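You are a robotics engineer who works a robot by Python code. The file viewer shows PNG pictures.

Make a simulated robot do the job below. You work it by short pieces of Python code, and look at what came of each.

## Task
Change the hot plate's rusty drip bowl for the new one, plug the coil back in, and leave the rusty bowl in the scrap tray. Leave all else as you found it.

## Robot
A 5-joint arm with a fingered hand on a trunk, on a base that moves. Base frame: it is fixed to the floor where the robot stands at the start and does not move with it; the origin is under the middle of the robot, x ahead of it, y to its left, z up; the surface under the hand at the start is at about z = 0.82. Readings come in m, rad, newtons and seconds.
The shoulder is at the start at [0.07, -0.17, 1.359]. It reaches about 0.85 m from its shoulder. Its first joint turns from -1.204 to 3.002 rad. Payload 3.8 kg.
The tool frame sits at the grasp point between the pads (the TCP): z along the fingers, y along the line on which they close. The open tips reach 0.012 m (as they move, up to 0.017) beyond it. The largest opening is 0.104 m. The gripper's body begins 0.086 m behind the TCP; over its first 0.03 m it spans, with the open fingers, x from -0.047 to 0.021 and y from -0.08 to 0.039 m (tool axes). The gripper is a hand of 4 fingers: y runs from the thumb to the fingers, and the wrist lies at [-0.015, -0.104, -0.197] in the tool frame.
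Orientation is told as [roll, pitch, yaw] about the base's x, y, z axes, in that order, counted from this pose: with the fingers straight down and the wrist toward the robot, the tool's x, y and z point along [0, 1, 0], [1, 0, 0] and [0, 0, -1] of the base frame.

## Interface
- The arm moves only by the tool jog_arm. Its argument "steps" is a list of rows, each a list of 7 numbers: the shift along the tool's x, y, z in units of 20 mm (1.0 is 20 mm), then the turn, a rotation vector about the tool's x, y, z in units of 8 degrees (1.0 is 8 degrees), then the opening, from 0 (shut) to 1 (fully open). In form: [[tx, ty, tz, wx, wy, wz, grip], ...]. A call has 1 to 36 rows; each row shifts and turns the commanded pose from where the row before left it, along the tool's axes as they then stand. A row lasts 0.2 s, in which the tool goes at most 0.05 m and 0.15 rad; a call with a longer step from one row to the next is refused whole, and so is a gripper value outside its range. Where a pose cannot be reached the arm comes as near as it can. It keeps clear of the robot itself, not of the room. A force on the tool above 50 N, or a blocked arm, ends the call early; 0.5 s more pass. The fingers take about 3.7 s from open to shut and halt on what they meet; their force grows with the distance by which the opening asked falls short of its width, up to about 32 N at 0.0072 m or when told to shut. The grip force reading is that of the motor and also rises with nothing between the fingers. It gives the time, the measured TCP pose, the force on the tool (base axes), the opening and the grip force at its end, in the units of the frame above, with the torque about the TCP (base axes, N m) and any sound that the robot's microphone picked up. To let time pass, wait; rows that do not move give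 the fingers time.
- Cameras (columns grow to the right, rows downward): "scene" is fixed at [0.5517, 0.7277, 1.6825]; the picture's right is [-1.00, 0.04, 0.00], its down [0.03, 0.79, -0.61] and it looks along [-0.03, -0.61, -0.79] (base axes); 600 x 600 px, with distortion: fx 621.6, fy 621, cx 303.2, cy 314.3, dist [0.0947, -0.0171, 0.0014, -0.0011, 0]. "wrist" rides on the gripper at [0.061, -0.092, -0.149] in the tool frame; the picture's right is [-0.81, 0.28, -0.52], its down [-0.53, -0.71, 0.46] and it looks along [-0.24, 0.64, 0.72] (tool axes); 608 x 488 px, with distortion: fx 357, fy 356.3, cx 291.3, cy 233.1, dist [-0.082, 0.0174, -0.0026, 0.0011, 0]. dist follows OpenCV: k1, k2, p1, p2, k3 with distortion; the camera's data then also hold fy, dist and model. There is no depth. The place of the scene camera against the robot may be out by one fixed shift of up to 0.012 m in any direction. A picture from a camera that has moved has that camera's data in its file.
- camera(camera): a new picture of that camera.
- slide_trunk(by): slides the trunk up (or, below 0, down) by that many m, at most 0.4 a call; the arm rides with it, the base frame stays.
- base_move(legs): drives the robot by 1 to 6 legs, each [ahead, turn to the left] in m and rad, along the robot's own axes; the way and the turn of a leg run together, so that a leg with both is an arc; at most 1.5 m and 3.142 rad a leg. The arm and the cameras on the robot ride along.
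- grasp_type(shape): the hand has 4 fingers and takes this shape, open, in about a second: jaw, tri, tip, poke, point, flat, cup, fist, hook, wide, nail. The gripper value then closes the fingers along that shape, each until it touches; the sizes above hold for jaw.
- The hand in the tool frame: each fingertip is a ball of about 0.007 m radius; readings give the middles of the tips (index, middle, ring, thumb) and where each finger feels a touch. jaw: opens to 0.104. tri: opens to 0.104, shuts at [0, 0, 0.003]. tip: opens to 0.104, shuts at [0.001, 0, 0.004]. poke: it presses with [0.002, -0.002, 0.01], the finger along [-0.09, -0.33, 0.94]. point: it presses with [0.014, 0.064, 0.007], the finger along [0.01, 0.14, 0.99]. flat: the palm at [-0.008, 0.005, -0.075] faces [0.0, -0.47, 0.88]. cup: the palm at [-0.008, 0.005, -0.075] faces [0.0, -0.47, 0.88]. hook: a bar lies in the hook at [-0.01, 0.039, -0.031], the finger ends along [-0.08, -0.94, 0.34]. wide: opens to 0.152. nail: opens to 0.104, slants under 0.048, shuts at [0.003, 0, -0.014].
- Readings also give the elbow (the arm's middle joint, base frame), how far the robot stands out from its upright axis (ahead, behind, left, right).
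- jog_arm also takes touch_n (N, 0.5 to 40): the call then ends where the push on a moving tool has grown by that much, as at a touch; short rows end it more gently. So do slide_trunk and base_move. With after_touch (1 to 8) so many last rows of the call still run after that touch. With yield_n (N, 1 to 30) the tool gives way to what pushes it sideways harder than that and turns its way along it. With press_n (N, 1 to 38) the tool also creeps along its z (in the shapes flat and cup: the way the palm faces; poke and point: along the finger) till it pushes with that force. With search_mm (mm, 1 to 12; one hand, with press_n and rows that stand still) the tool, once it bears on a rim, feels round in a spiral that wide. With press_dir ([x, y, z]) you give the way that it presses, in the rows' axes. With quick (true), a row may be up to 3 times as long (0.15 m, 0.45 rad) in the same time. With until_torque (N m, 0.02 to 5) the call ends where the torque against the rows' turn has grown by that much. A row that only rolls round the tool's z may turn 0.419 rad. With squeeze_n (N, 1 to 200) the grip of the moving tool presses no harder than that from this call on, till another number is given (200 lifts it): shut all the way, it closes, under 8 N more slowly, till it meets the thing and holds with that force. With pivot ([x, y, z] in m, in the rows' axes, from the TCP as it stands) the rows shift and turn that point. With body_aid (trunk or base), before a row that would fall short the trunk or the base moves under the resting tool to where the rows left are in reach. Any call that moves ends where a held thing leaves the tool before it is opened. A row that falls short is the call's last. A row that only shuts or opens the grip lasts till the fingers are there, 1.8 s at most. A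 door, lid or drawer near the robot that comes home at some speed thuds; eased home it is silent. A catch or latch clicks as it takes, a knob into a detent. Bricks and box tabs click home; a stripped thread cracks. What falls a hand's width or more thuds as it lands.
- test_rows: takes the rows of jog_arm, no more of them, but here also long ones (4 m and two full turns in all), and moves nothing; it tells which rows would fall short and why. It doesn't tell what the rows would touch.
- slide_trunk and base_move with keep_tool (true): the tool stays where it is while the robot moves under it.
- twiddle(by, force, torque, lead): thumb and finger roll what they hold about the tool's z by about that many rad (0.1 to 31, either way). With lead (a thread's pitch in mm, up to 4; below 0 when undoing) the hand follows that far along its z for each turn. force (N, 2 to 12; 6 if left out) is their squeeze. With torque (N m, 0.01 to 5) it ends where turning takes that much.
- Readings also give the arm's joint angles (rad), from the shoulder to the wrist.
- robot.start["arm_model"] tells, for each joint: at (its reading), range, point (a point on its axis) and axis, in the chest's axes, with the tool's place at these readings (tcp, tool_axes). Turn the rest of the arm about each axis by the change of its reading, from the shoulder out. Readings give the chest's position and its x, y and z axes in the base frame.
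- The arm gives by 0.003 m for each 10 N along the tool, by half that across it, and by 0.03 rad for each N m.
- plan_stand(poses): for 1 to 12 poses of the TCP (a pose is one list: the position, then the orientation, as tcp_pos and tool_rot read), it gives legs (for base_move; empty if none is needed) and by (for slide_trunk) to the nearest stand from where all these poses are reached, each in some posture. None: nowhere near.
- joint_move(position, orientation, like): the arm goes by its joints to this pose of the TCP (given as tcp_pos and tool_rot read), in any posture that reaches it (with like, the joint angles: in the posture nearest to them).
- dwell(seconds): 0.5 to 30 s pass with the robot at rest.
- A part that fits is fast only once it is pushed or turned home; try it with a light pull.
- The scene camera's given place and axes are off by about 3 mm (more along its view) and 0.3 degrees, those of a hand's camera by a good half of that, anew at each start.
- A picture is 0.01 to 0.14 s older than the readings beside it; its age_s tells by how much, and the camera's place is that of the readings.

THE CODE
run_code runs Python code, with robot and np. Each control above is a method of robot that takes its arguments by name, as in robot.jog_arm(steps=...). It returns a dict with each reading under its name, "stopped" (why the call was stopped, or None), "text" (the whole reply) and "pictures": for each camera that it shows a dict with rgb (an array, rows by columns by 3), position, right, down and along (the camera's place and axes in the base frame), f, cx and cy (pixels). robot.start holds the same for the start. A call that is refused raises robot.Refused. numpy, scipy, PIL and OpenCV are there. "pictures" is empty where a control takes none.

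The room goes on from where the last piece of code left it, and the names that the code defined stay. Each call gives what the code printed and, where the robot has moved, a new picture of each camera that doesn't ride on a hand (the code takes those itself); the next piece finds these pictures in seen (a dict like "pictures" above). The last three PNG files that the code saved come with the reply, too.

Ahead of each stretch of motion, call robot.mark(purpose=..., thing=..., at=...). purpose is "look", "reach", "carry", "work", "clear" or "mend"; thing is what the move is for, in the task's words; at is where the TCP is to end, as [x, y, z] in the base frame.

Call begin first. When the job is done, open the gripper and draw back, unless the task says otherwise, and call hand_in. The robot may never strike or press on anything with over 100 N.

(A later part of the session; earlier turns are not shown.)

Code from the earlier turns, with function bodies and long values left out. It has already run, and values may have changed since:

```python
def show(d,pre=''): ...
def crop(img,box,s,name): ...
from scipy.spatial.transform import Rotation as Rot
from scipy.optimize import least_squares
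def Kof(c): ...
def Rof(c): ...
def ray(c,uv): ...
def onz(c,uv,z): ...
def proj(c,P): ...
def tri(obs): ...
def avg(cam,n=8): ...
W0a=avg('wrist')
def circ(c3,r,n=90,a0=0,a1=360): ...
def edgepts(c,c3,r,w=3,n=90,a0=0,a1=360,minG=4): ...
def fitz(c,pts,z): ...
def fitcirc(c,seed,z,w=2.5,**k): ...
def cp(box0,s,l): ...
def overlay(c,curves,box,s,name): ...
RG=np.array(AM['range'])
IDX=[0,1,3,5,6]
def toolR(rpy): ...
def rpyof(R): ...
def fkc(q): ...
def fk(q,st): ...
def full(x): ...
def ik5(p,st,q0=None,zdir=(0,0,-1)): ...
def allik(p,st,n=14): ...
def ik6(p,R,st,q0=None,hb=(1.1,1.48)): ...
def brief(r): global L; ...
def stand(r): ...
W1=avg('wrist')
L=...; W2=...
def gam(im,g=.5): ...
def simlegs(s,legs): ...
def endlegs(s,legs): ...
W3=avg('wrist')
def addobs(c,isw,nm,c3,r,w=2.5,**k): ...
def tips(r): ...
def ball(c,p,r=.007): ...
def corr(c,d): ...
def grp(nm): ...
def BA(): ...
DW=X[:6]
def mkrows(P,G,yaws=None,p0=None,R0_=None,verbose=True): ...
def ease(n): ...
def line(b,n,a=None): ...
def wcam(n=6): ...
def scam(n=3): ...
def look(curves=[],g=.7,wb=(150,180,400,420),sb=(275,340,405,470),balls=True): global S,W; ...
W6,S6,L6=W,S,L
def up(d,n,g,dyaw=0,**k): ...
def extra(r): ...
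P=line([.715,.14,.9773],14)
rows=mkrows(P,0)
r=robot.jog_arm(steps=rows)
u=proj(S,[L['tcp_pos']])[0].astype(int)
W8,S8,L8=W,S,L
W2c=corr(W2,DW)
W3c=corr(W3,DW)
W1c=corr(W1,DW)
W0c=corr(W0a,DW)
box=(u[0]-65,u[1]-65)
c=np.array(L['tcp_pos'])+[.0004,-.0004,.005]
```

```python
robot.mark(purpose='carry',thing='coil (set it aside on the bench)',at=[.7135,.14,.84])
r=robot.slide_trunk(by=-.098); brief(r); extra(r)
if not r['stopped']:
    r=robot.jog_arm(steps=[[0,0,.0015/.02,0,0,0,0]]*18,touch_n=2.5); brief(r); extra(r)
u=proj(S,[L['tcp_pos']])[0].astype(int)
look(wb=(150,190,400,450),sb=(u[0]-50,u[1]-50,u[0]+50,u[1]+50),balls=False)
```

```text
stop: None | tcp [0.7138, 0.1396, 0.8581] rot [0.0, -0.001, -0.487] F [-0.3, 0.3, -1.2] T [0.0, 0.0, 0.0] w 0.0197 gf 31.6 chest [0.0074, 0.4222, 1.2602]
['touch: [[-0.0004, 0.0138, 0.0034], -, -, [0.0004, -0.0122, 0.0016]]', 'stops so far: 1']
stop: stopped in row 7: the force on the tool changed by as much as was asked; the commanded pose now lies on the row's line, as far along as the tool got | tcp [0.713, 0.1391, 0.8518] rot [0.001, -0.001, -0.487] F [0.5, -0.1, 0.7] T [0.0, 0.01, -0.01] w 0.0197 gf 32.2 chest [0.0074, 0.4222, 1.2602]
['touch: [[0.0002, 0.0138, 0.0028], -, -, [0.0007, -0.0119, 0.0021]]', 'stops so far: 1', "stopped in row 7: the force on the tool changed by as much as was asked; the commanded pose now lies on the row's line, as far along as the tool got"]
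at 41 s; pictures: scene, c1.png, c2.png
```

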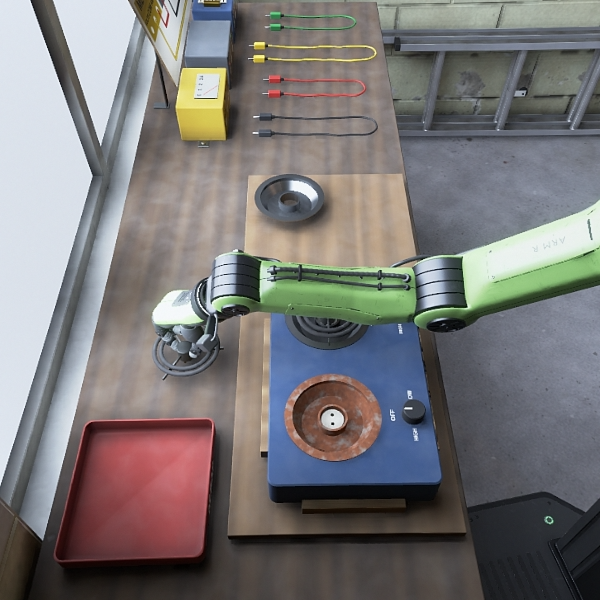

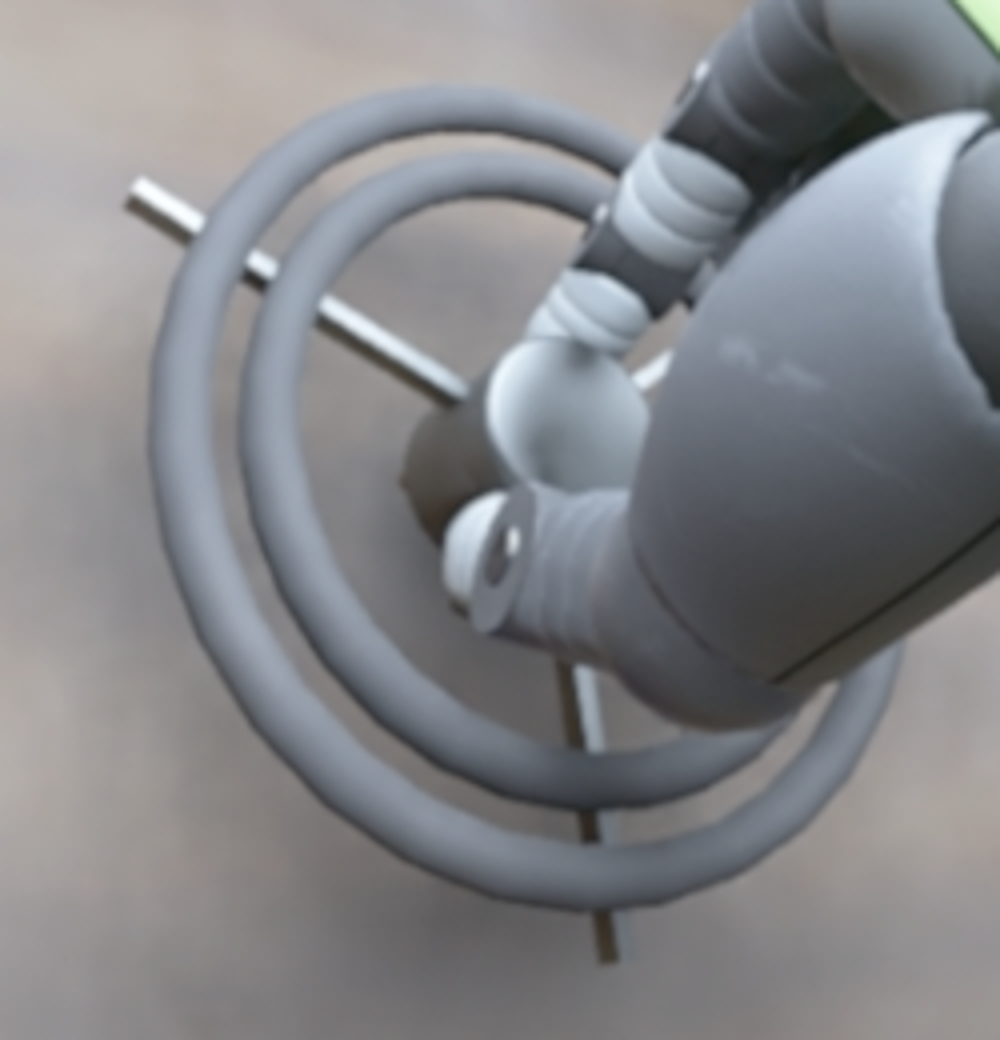

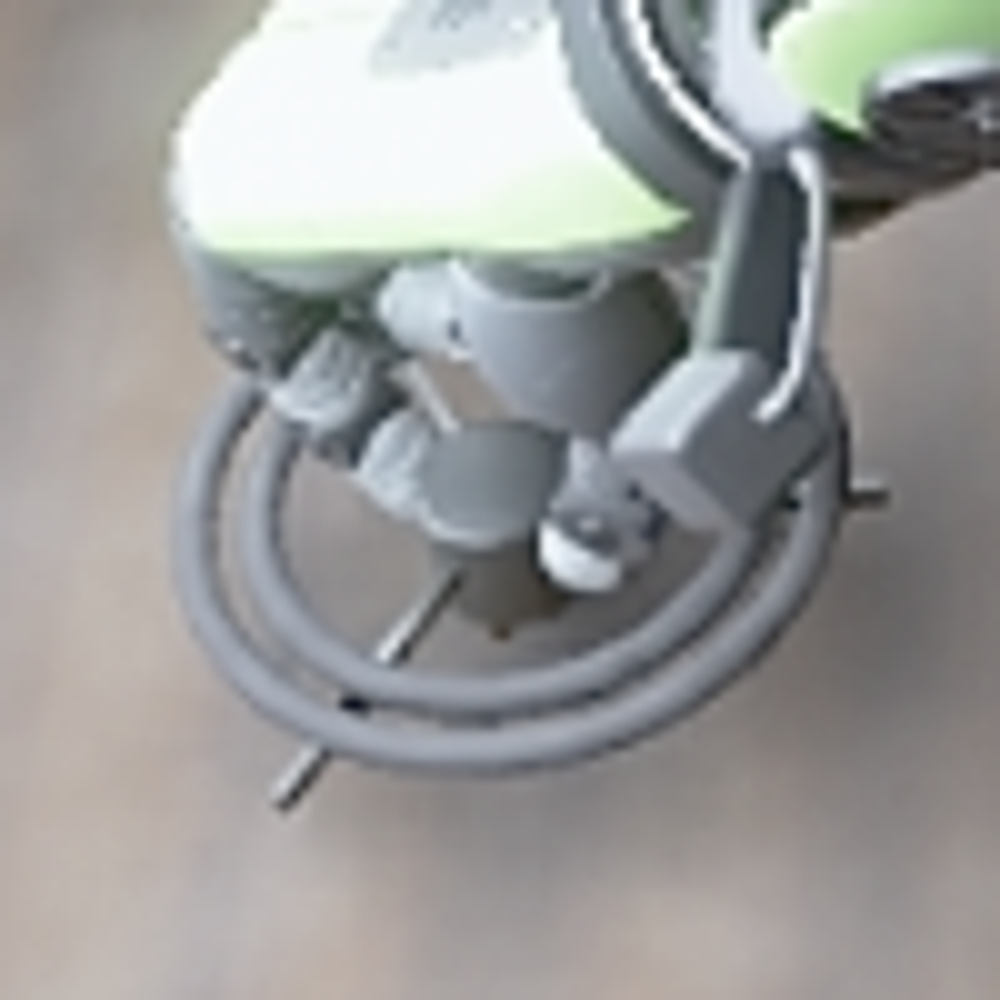

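```python
W9,S9,L9=W,S,L
def ikp(p,st,q0,pitch=0.,roll=0.):
    def f(x):
        a,R,_=fk(full(x),st); e=rpyof(R); return np.r_[a-p,0.2*(e[0]-roll),0.2*(e[1]-pitch)]
    x0=np.clip(np.array(q0)[IDX],RG[IDX,0]+1e-3,RG[IDX,1]-1e-3)
    r=least_squares(f,x0,bounds=(RG[IDX,0],RG[IDX,1]),max_nfev=80); q=full(r.x); a,R,pts=fk(q,st)
    return q,np.linalg.norm(r.fun),rpyof(R)[2],pts
def mk(P,G,pitch=0.,roll=0.,yaws=None,verbose=True):
    p=np.array(L['tcp_pos'],float); R=toolR(L['tool_rot']); q=np.array(L['joint angles']); st=stand(L); rows=[]; emax=0; n=len(P); ez=9
    for i,(pt,g,pi,ro) in enumerate(zip(P,np.broadcast_to(G,n),np.broadcast_to(pitch,n),np.broadcast_to(roll,n))):
        pt=np.array(pt,float); q,e,y,pts=ikp(pt,st,q,pi,ro); emax=max(emax,e); ez=min(ez,pts[3][2])
        if yaws is not None: y=np.broadcast_to(yaws,n)[i]
        Rn=toolR([ro,pi,y]); rows.append(list(R.T@(pt-p)/.02)+list(Rot.from_matrix(R.T@Rn).as_rotvec()/np.radians(8))+[float(g)]); p,R=pt,Rn
    rows=np.array(rows); rows[np.abs(rows)<1e-5]=0
    if verbose: print('rows',n,'ikerr',round(emax,4),'end yaw',round(y,3),'q',q[IDX].round(2),'min elbow z',round(ez,3),'max step',round(np.linalg.norm(rows[:,:3],axis=1).max()*.02,4),round(np.linalg.norm(rows[:,3:6],axis=1).max()*np.radians(8),3))
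    return rows.tolist()
print('board edge',onz(S9,[(238.3,350),(235.5,400)],.839),'cleat',onz(S9,[(264,320),(260.5,451)],.855))
pit=-.095; PIN=np.array([.675,.139,.8238])
q,e,y,_=ikp(PIN+[0,0,.028],stand(L),L['joint angles'],pit); tg=PIN-toolR([0,pit,y])[:,2]*.028; print(tg,y)
robot.mark(purpose='carry',thing='coil (rest it against the board edge)',at=tg.tolist())
P=line(tg+[0,0,.004],7); P[:,2]=.8518+np.array([.004,.007,.008,.008,.007,.006,.004])
r=robot.jog_arm(steps=mk(P,0,pit*ease(7))); brief(r); extra(r)
r=robot.jog_arm(steps=mk([np.array(L['tcp_pos'])-[0,0,.001*(i+1)] for i in range(9)],0,pit),touch_n=2.2); brief(r); extra(r)
u=proj(S,[L['tcp_pos']])[0].astype(int)
look(wb=(150,190,400,450),sb=(u[0]-50,u[1]-50,u[0]+50,u[1]+50),balls=False)
```

```text
board edge [[0.6285 0.1357 0.839 ]
 [0.6308 0.2295 0.839 ]] cleat [[0.5853 0.0877 0.855 ]
 [0.5912 0.324  0.855 ]]
[0.6726 0.1402 0.8517] -0.4520610138491198
rows 7 ikerr 0.0 end yaw -0.454 q [ 0.41  0.42  1.45 -1.23  0.59] min elbow z 0.987 max step 0.0086 0.022
stop: None | tcp [0.6723, 0.141, 0.8558] rot [0.004, -0.094, -0.457] F [-0.7, -0.7, -1.1] T [0.01, 0.0, 0.01] w 0.0197 gf 31.7 chest [0.0077, 0.4221, 1.2602]
['touch: [[0.0002, 0.014, 0.0036], -, -, [-0.0001, -0.0117, 0.0021]]', 'stops so far: 1']
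rows 9 ikerr 0.0 end yaw -0.444 q [ 0.4   0.41  1.43 -1.21  0.58] min elbow z 0.985 max step 0.001 0.006
stop: stopped in row 7: the force on the tool changed by as much as was asked; the commanded pose now lies on the row's line, as far along as the tool got | tcp [0.6738, 0.1411, 0.853] rot [-0.002, -0.093, -0.446] F [-0.4, 0.3, -1.5] T [0.01, 0.02, -0.02] w 0.0197 gf 31.5 chest [0.0076, 0.4221, 1.2602]
['touch: [[0.0002, 0.0144, 0.003], -, -, [0.0002, -0.0124, 0.0015]]', 'stops so far: 1', "stopped in row 7: the force on the tool changed by as much as was asked; the commanded pose now lies on the row's line, as far along as the tool got"]
at 45 s; pictures: scene, c1.png, c2.png
```

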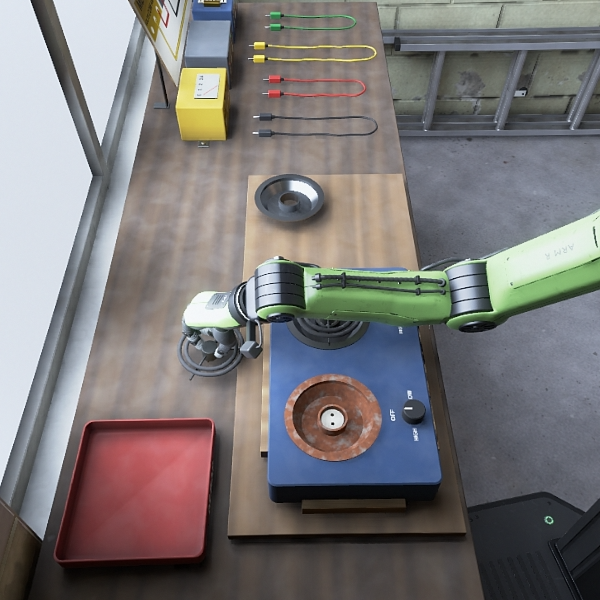

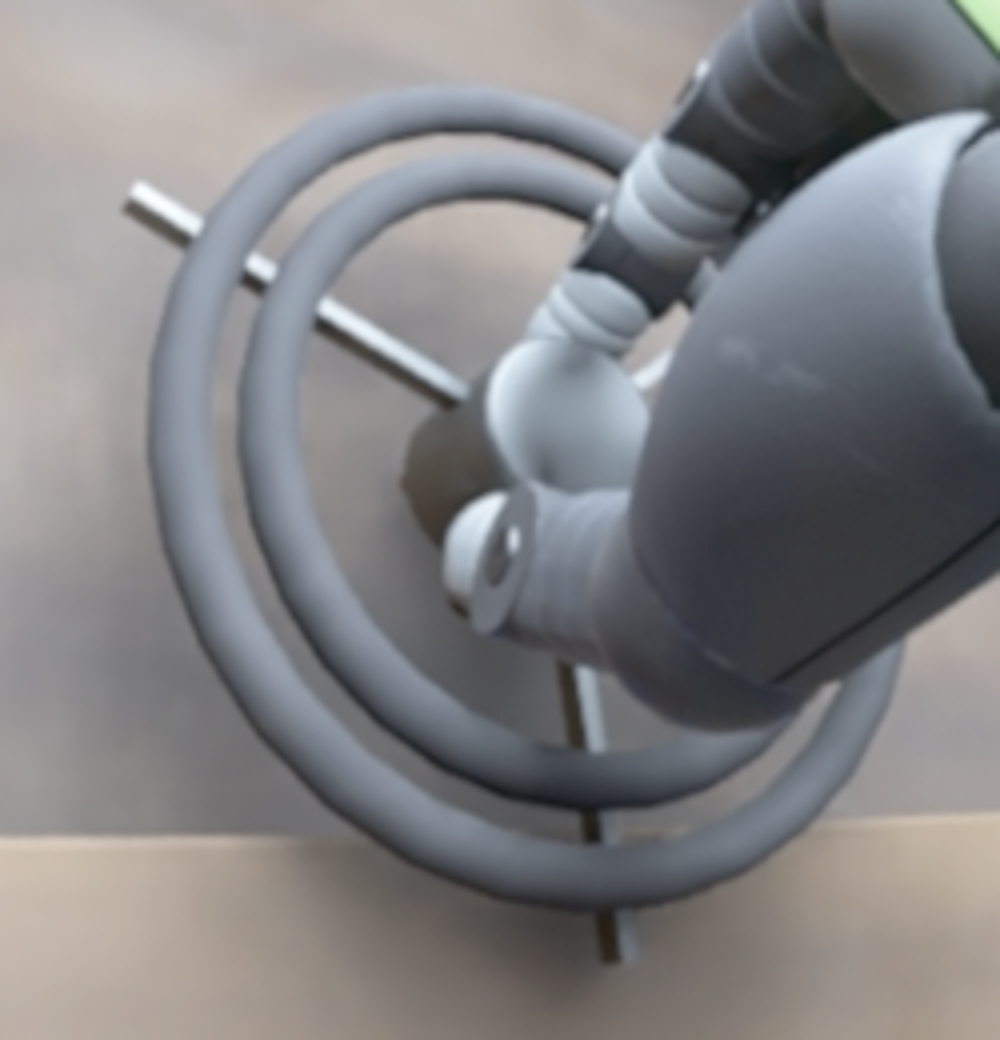

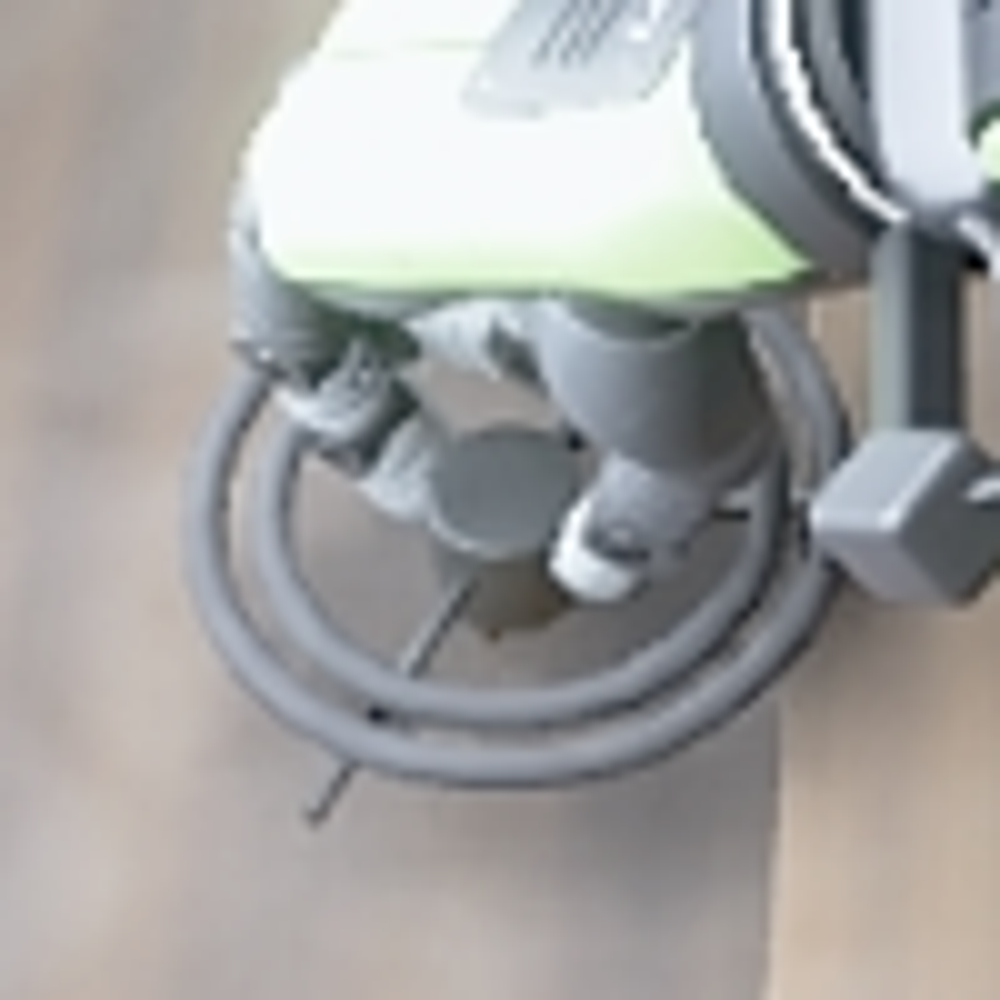

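```python
W10,S10,L10=W,S,L
robot.mark(purpose='clear',thing='coil',at=L['tcp_pos'])
r=robot.jog_arm(steps=[[0,0,.035,0,0,0,0],[0,0,0,0,0,0,.2],[0,0,0,0,0,0,.275],[0,0,0,0,0,0,.275]]); brief(r); extra(r); print(r['fingertips'])
look(wb=(150,190,400,450),sb=(u[0]-50,u[1]-50,u[0]+50,u[1]+50),balls=False)
```

```text
stop: None | tcp [0.6723, 0.1404, 0.8504] rot [-0.001, -0.093, -0.446] F [0.1, 0.3, 0.1] T [0.01, 0.01, 0.02] w 0.0295 gf 0.1 chest [0.0075, 0.4222, 1.2602]
['mean force: [-0.13, 0.19, 0.28]', 'stops so far: 1']
[[0.0004, 0.0213, 0.0039], [-0.0074, -0.0032, -0.0593], [-0.0254, -0.0047, -0.0654], [-0.001, -0.0197, 0.0033]]
at 46 s; pictures: scene, c1.png, c2.png
```

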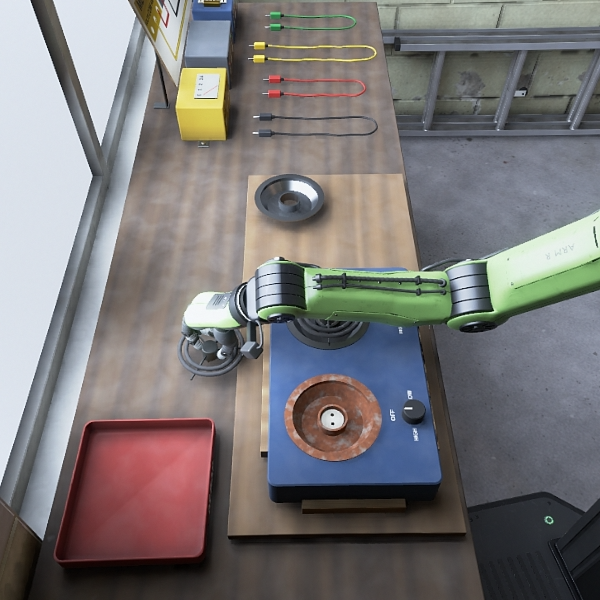

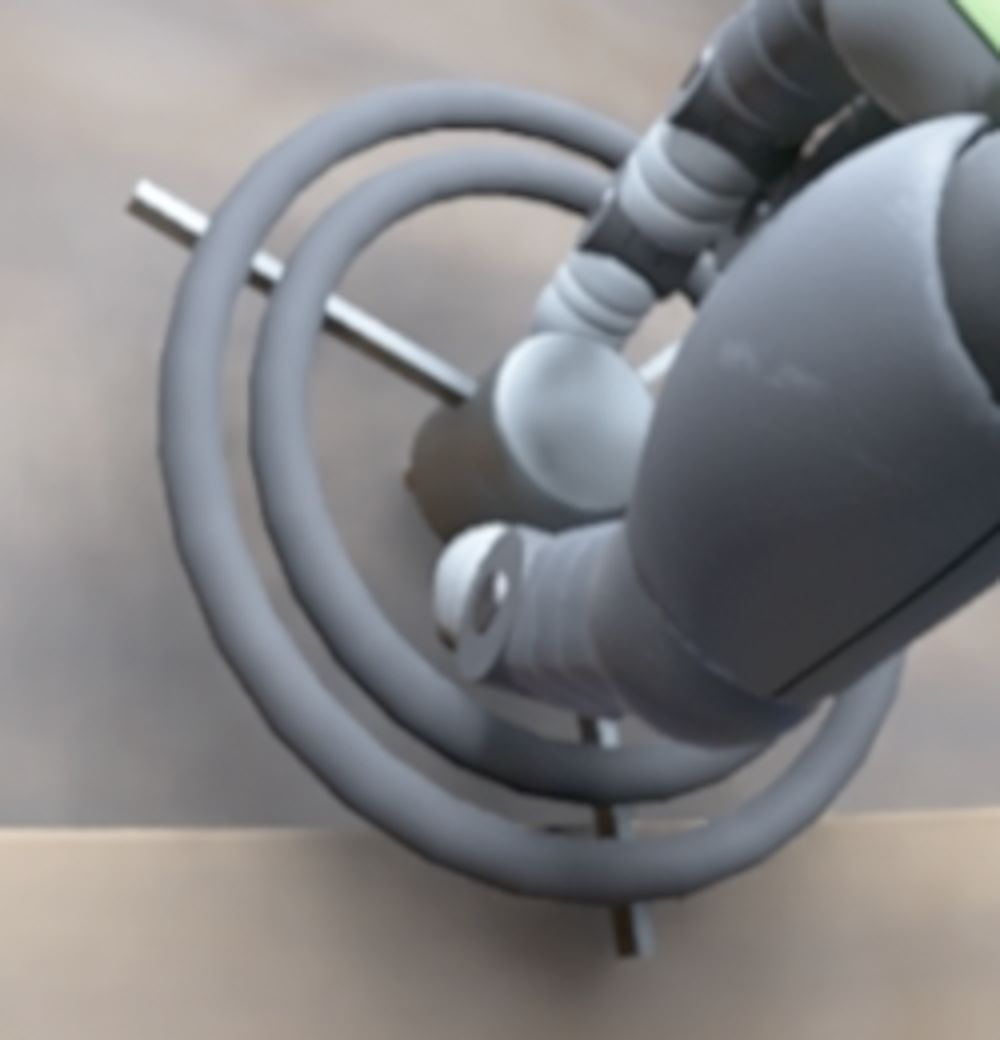

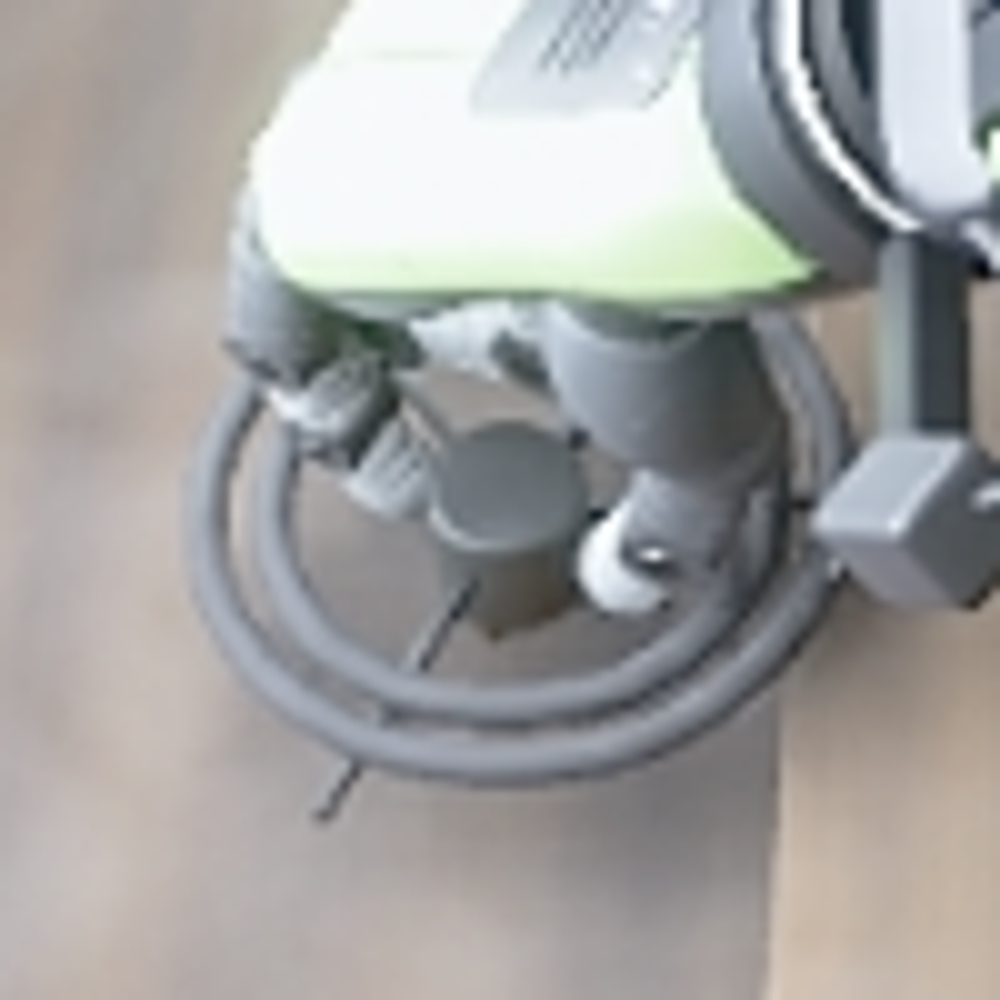

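```python
W11,S11,L11=W,S,L
from scipy.interpolate import BSpline
def bsp(ctrl,n,k=2):
    ctrl=np.array(ctrl,float); m=len(ctrl); t=np.r_[[0]*k,np.linspace(0,1,m-k+1),[1]*k]; c=BSpline(t,ctrl,k)(np.linspace(0,1,600))
    s=np.r_[0,np.cumsum(np.linalg.norm(np.diff(c[:,:3],axis=0),axis=1))]; e=ease(n)*s[-1]
    return np.stack([np.interp(e,s,c[:,j]) for j in range(c.shape[1])],1)
p=np.array(L['tcp_pos']); z=toolR(L['tool_rot'])[:,2]
C=bsp([[*p,.275,pit],[*(p-z*.035),.275,pit],[*(p-z*.06),.275,pit*.8],[.655,.152,.95,.36,pit*.4],[.57,.228,.955,.48,0],[.488,.2986,.955,.48,0],[.488,.2986,.922,.48,0]],24)
rows=mk(C[:,:3],C[:,3],C[:,4]); print(robot.test_rows(steps=rows)['text'])
robot.mark(purpose='reach',thing='rusty drip bowl',at=[.488,.2986,.896])
r=robot.jog_arm(steps=rows); brief(r); extra(r); print(tips(r)[[0,3]])
look([circ([.488,.2986,.8996],.0205,40),circ([.488,.2986,.884],.0442,60),[[.488,.2986+.007,.895],[.488,.2986-.007,.895]]],wb=(150,190,400,450))
crop(S['rgb'],(u[0]-50,u[1]-50,u[0]+50,u[1]+50),10,'c3.png')
```

```text
rows 24 ikerr 0.0 end yaw -0.054 q [ 0.11  0.16  2.3  -1.78  0.26] min elbow z 0.93 max step 0.0209 0.052
every row is in reach
fingertips at the last pose, as now bent (base frame): [[0.51, 0.298, 0.918], [0.485, 0.292, 0.982], [0.483, 0.274, 0.989], [0.469, 0.299, 0.92]]
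stop: None | tcp [0.488, 0.2984, 0.9218] rot [0.001, 0.001, -0.051] F [-0.4, 0.5, 0.3] T [0.01, -0.02, -0.02] w 0.0498 gf 0.0 chest [0.0075, 0.4222, 1.2602]
['stops so far: 1']
[[0.5205 0.2966 0.9181]
 [0.4551 0.3    0.9185]]
at 52 s; pictures: scene, c1.png, c2.png, c3.png
```

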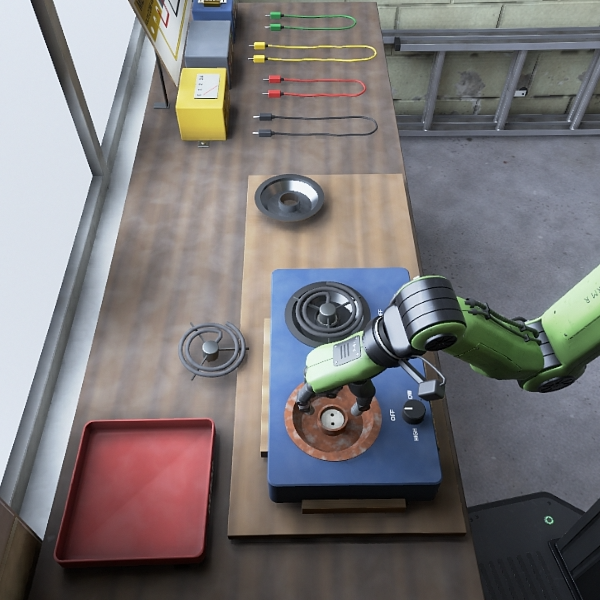

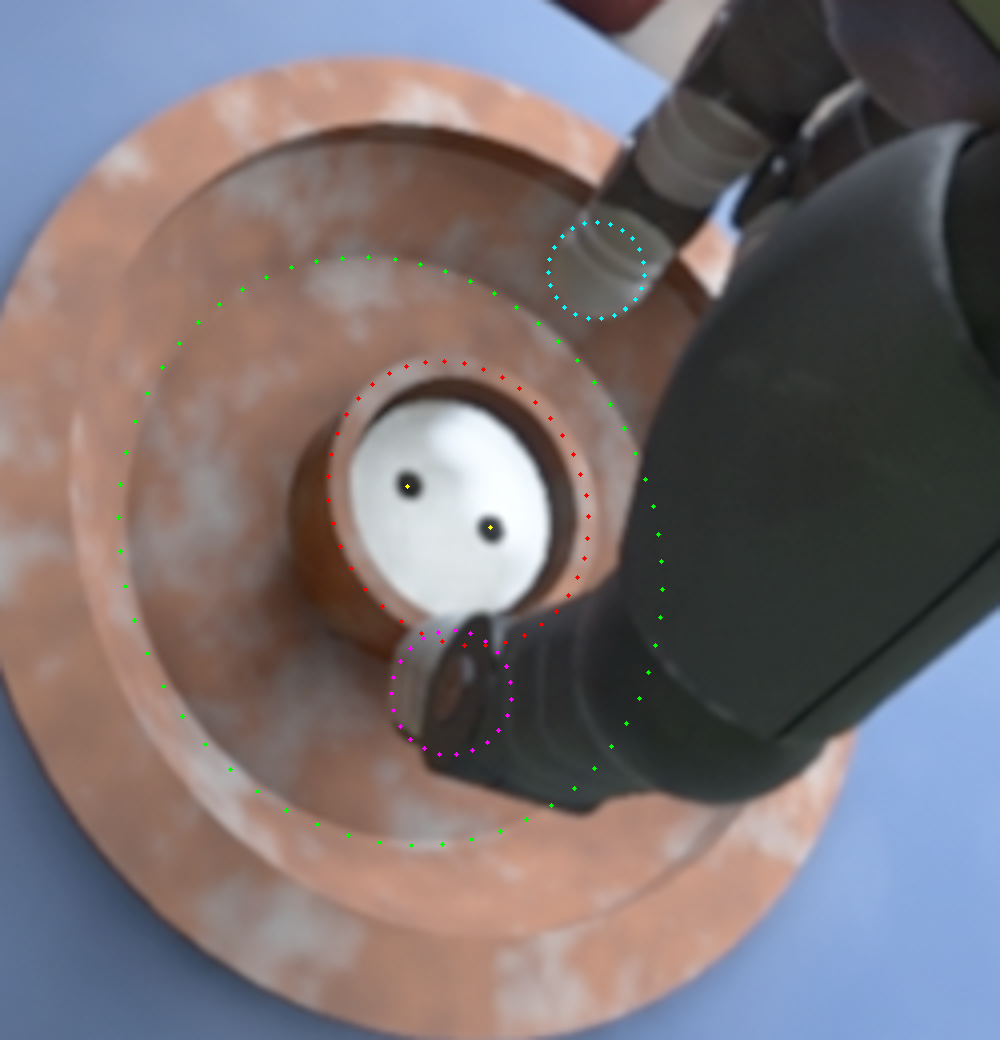

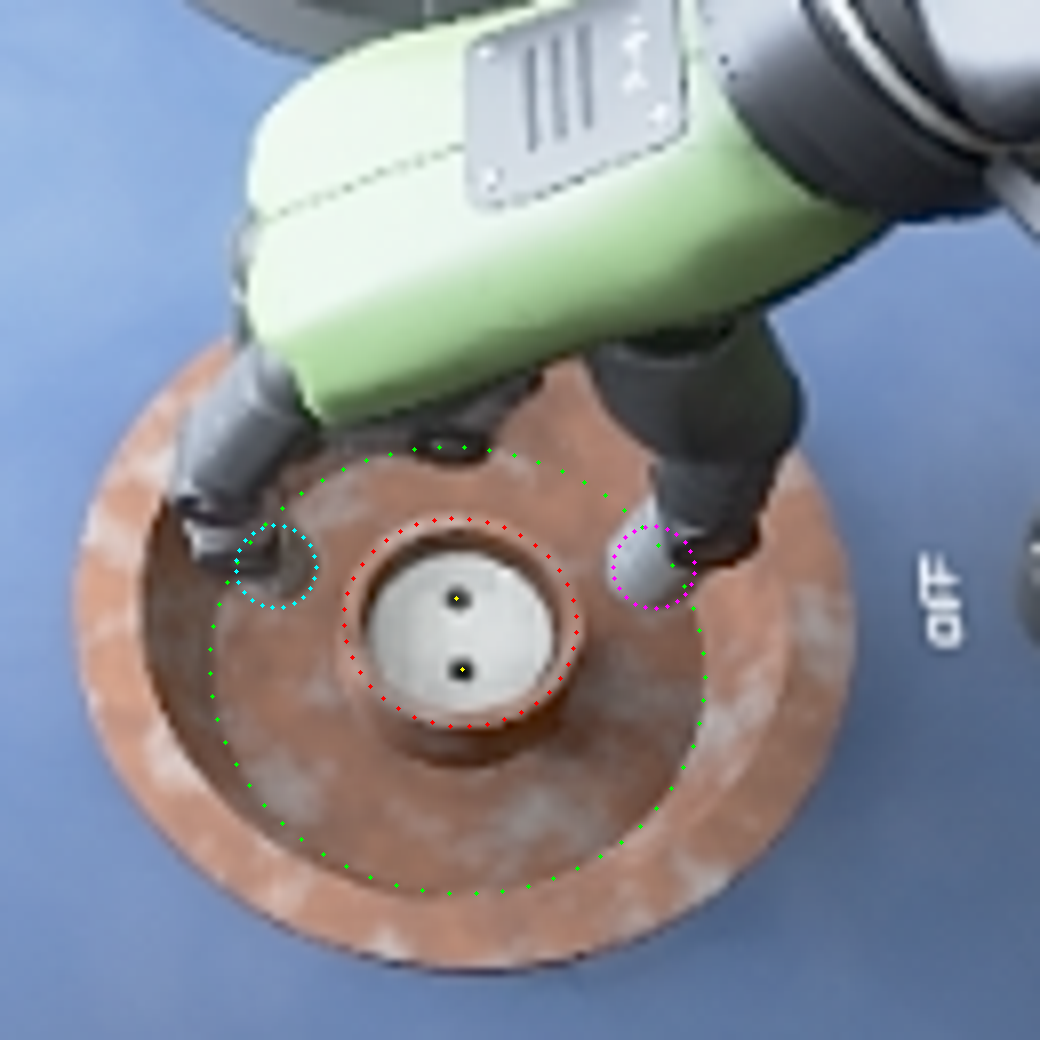

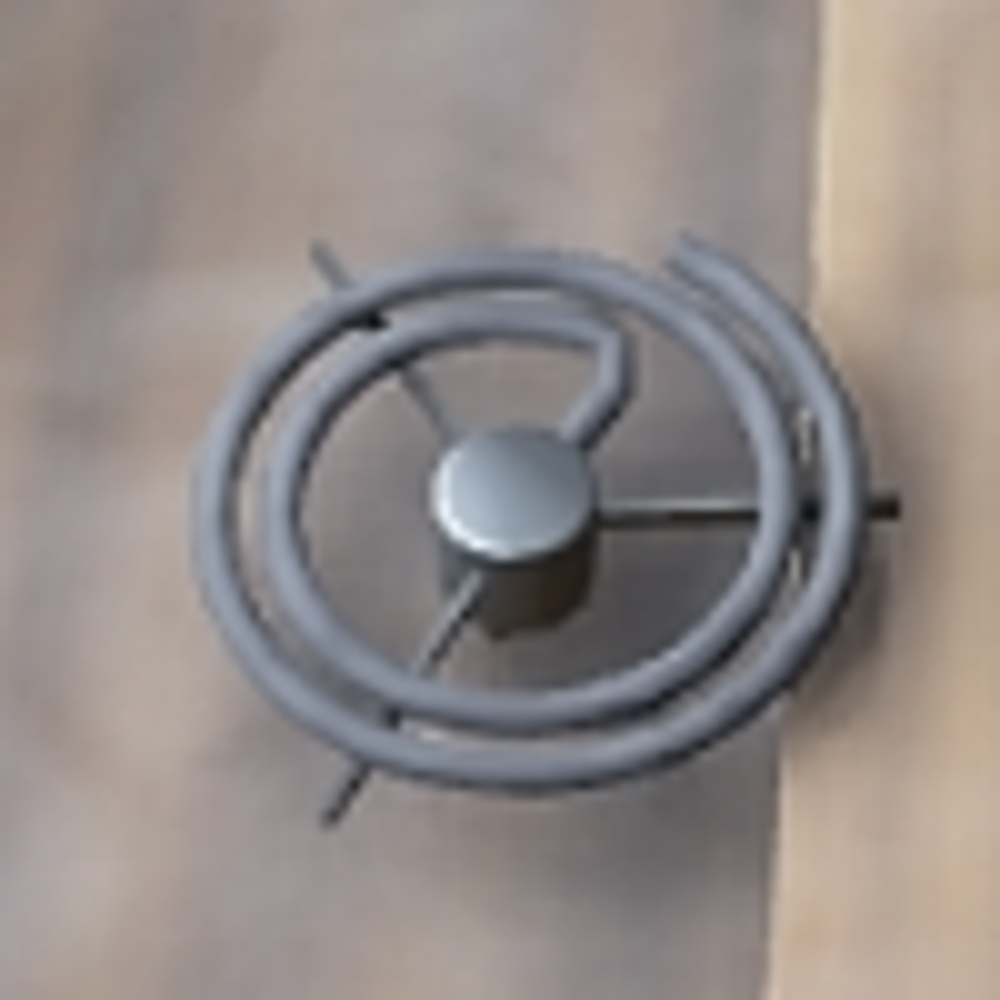

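```python
W12,S12,L12=W,S,L
robot.mark(purpose='reach',thing='rusty drip bowl',at=[.488,.2986,.8965])
r=robot.jog_arm(steps=mk(line([.4878,.2984,.8968],7),.48),touch_n=3); brief(r); extra(r)
r=robot.jog_arm(steps=[[0,0,0,0,0,0,0]]*2,squeeze_n=24); brief(r); extra(r); print(tips(r)[[0,3]])
look([circ([.488,.2986,.906],.068,60)],wb=(130,170,400,460))
```

```text
rows 7 ikerr 0.0 end yaw -0.043 q [ 0.05  0.16  2.26 -1.68  0.26] min elbow z 0.927 max step 0.0053 0.003
stop: None | tcp [0.4887, 0.2982, 0.8974] rot [0.002, 0.002, -0.041] F [-0.1, 0.4, 0.3] T [-0.02, 0.01, 0.01] w 0.0498 gf 0.0 chest [0.0074, 0.4222, 1.2602]
['stops so far: 1']
stop: None | tcp [0.4886, 0.2982, 0.8974] rot [0.002, 0.002, -0.041] F [-0.1, 0.3, 0.2] T [0.04, 0.07, 0.03] w 0.034 gf 23.7 chest [0.0075, 0.4222, 1.2602]
['mean force: [-0.24, -0.1, -0.11]', 'touch: [[0.0003, 0.0198, 0.0034], -, -, [-0.0002, -0.0209, 0.0027]]', 'stops so far: 1']
[[0.5131 0.2963 0.8945]
 [0.4623 0.2989 0.8943]]
at 55 s; pictures: scene, c1.png, c2.png
```

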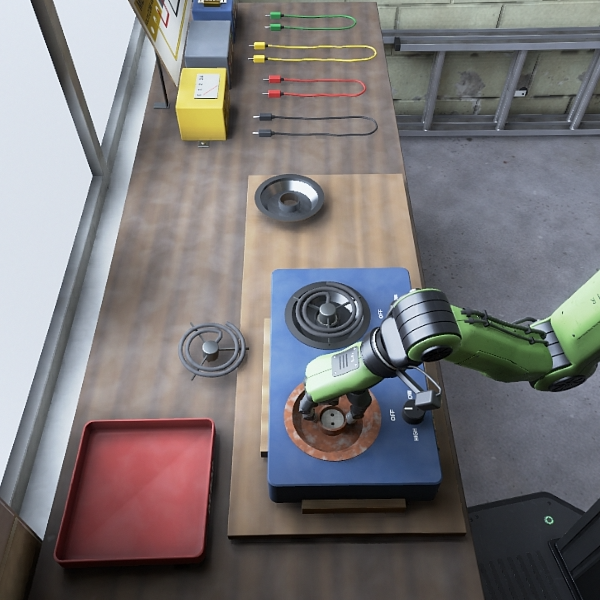

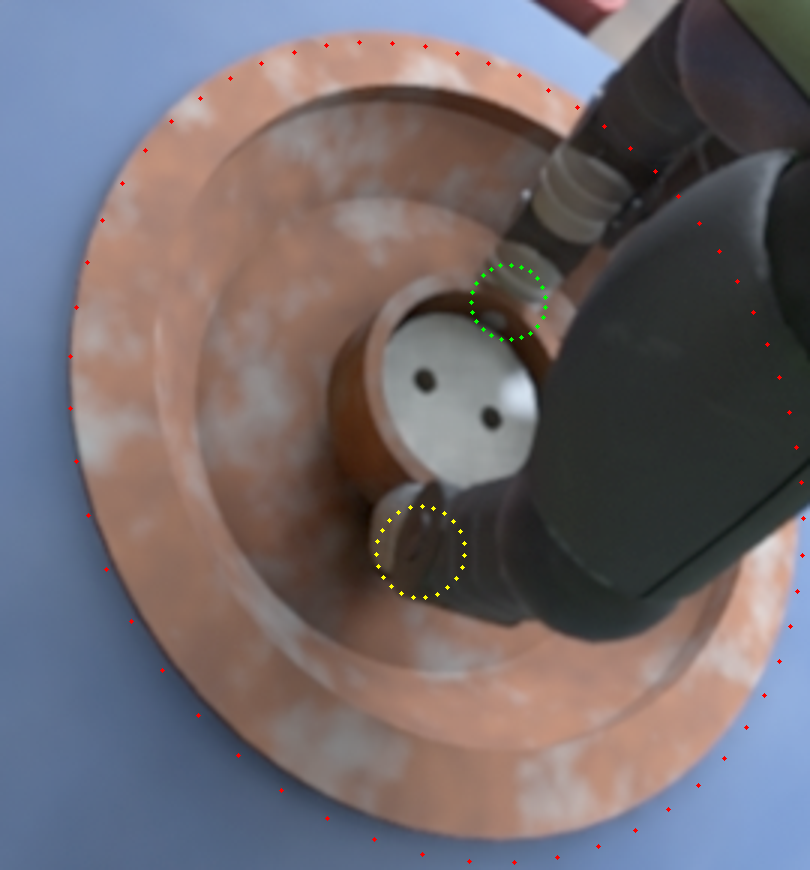

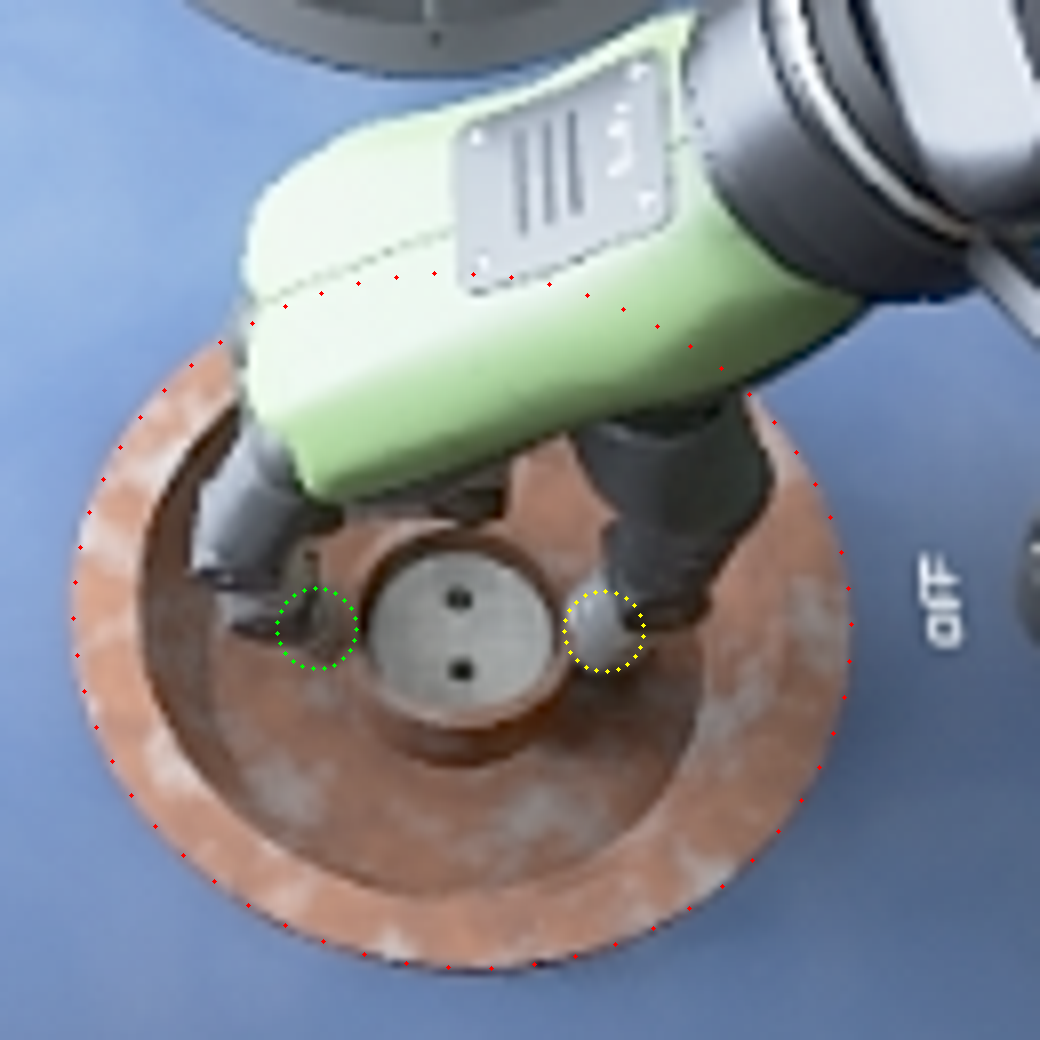

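```python
W13,S13,L13=W,S,L
print('holes via wrist',onz(W13,cp((130,170),3,[(425,381),(492,418)]),.895))
for w,l in ((W12,L12),(W13,L13),(W6,L6),(W8,L8)): print(toolR(l['tool_rot']).T@(w['raw']['position']-np.array(l['tcp_pos'])), toolR(l['tool_rot']).T@w['raw']['along'])
robot.mark(purpose='carry',thing='rusty drip bowl (to the scrap tray)',at=[.752,.36,.845])
r=robot.jog_arm(steps=mk(line([.4886,.2982,.945],10),0),touch_n=10); brief(r); extra(r)
look([],wb=(130,170,400,460),balls=False)
```

```text
holes via wrist [[0.4896 0.3074 0.895 ]
 [0.4894 0.2935 0.895 ]]
[ 0.0607 -0.0912 -0.1505] [-0.2426  0.6444  0.7252]
[ 0.0623 -0.0898 -0.1492] [-0.2443  0.6448  0.7242]
[ 0.0614 -0.0926 -0.1502] [-0.2445  0.6444  0.7245]
[ 0.0609 -0.0927 -0.1493] [-0.243   0.644   0.7255]
rows 10 ikerr 0.0 end yaw -0.066 q [ 0.16  0.16  2.34 -1.88  0.27] min elbow z 0.927 max step 0.007 0.005
stop: None | tcp [0.4883, 0.2985, 0.9457] rot [0.0, -0.001, -0.062] F [-0.2, -0.3, -0.4] T [0.01, 0.0, -0.02] w 0.034 gf 23.7 chest [0.0075, 0.4222, 1.2602]
['touch: [[-0.0003, 0.0213, 0.0047], -, -, [0.0005, -0.0205, 0.0022]]', 'stops so far: 1']
at 58 s; pictures: scene, c1.png, c2.png
```

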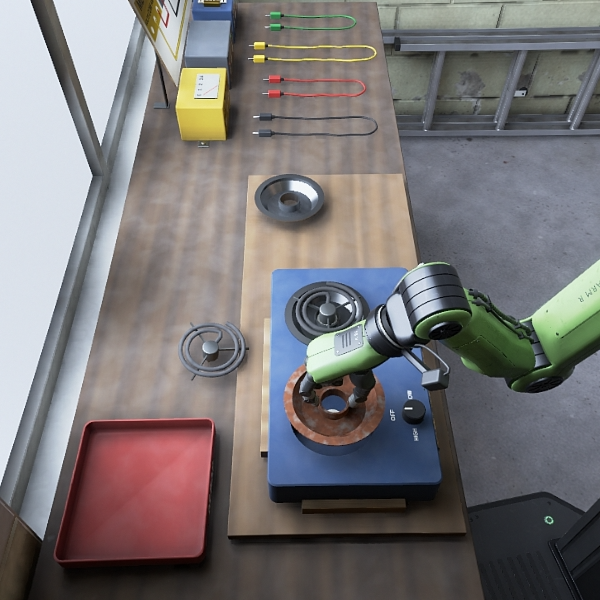

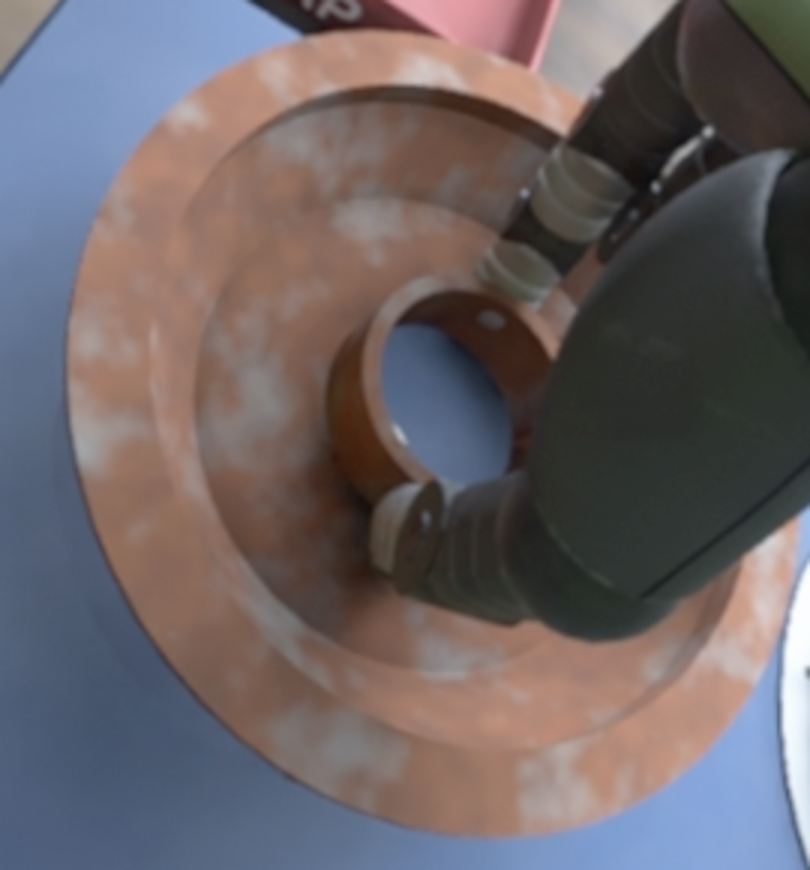

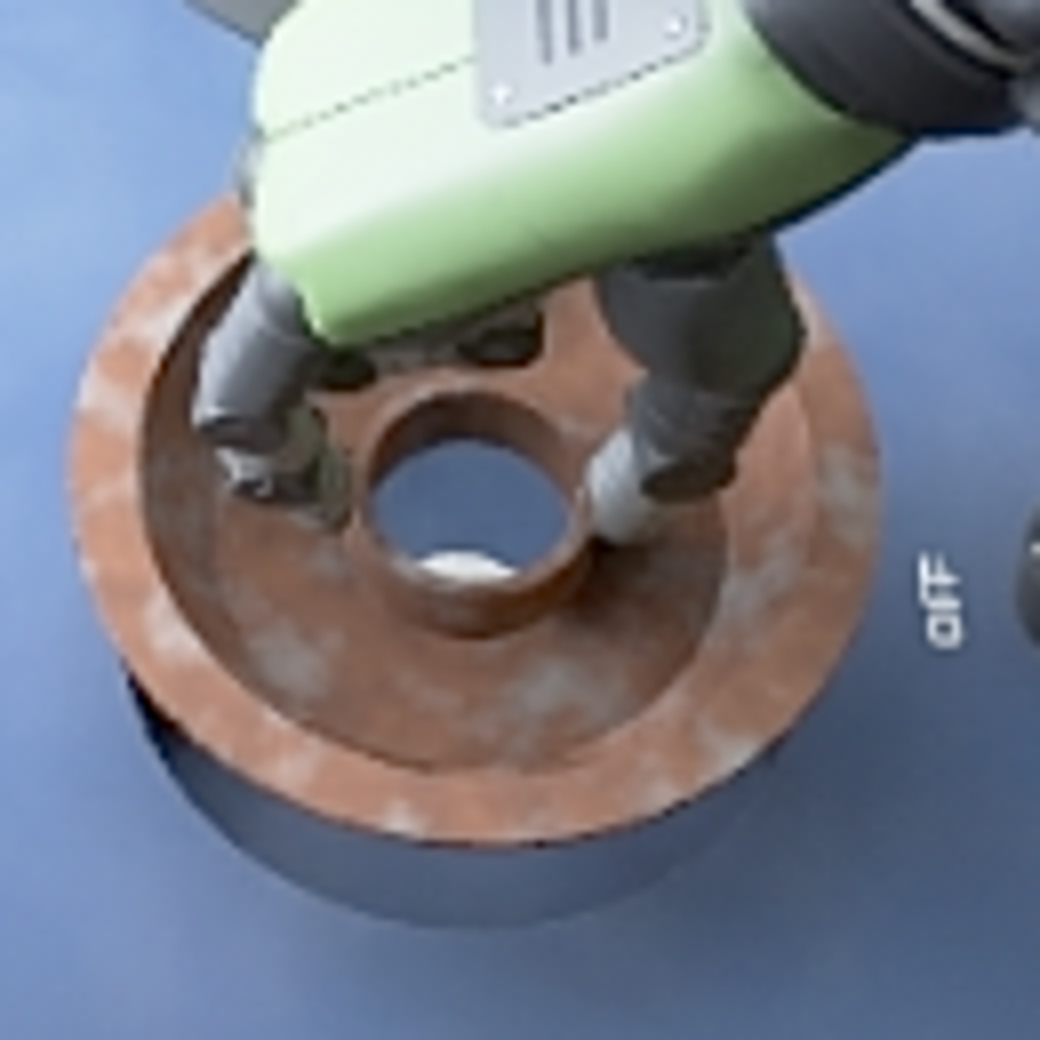

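```python
W14,S14,L14=W,S,L
p=np.array(L['tcp_pos']); TR=np.array([.755,.361])
C=bsp([p,[.62,.33,.95],[*TR,.95],[*TR,.854]],20)
rows=mk(C,0); t=robot.test_rows(steps=mk(np.r_[C,[[*TR,.838]]],0))['text']; print(t)
if t.startswith('every'):
    robot.mark(purpose='carry',thing='rusty drip bowl (to the scrap tray)',at=[.755,.361,.843])
    r=robot.jog_arm(steps=rows); brief(r); extra(r)
    if not r['stopped']:
        r=robot.jog_arm(steps=[[0,0,.0015/.02,0,0,0,0]]*13,touch_n=2.2); brief(r); extra(r)
look([],wb=(60,100,420,488),sb=(40,400,240,600),balls=False)
crop(S['rgb'],(275,365,395,470),9,'c3.png')
```

```text
rows 20 ikerr 0.0 end yaw 0.092 q [ 0.81  0.05  0.88 -1.04  0.06] min elbow z 0.935 max step 0.0254 0.014
rows 21 ikerr 0.0 end yaw 0.093 q [ 0.81  0.05  0.82 -0.99  0.06] min elbow z 0.935 max step 0.0254 0.014
would fall short: row 1 (row 1: the arm can't take that pose from this posture; short by 0.004 m and 0.017 rad; another posture of the arm reaches the last pose; with body_aid the robot looks for a place from which the rows are in reach)
fingertips at the last pose, as now bent (base frame): [[0.78, 0.361, 0.833], [0.753, 0.351, 0.896], [0.753, 0.334, 0.902], [0.73, 0.357, 0.834]]
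at 58 s; pictures: scene, c1.png, c2.png, c3.png
```

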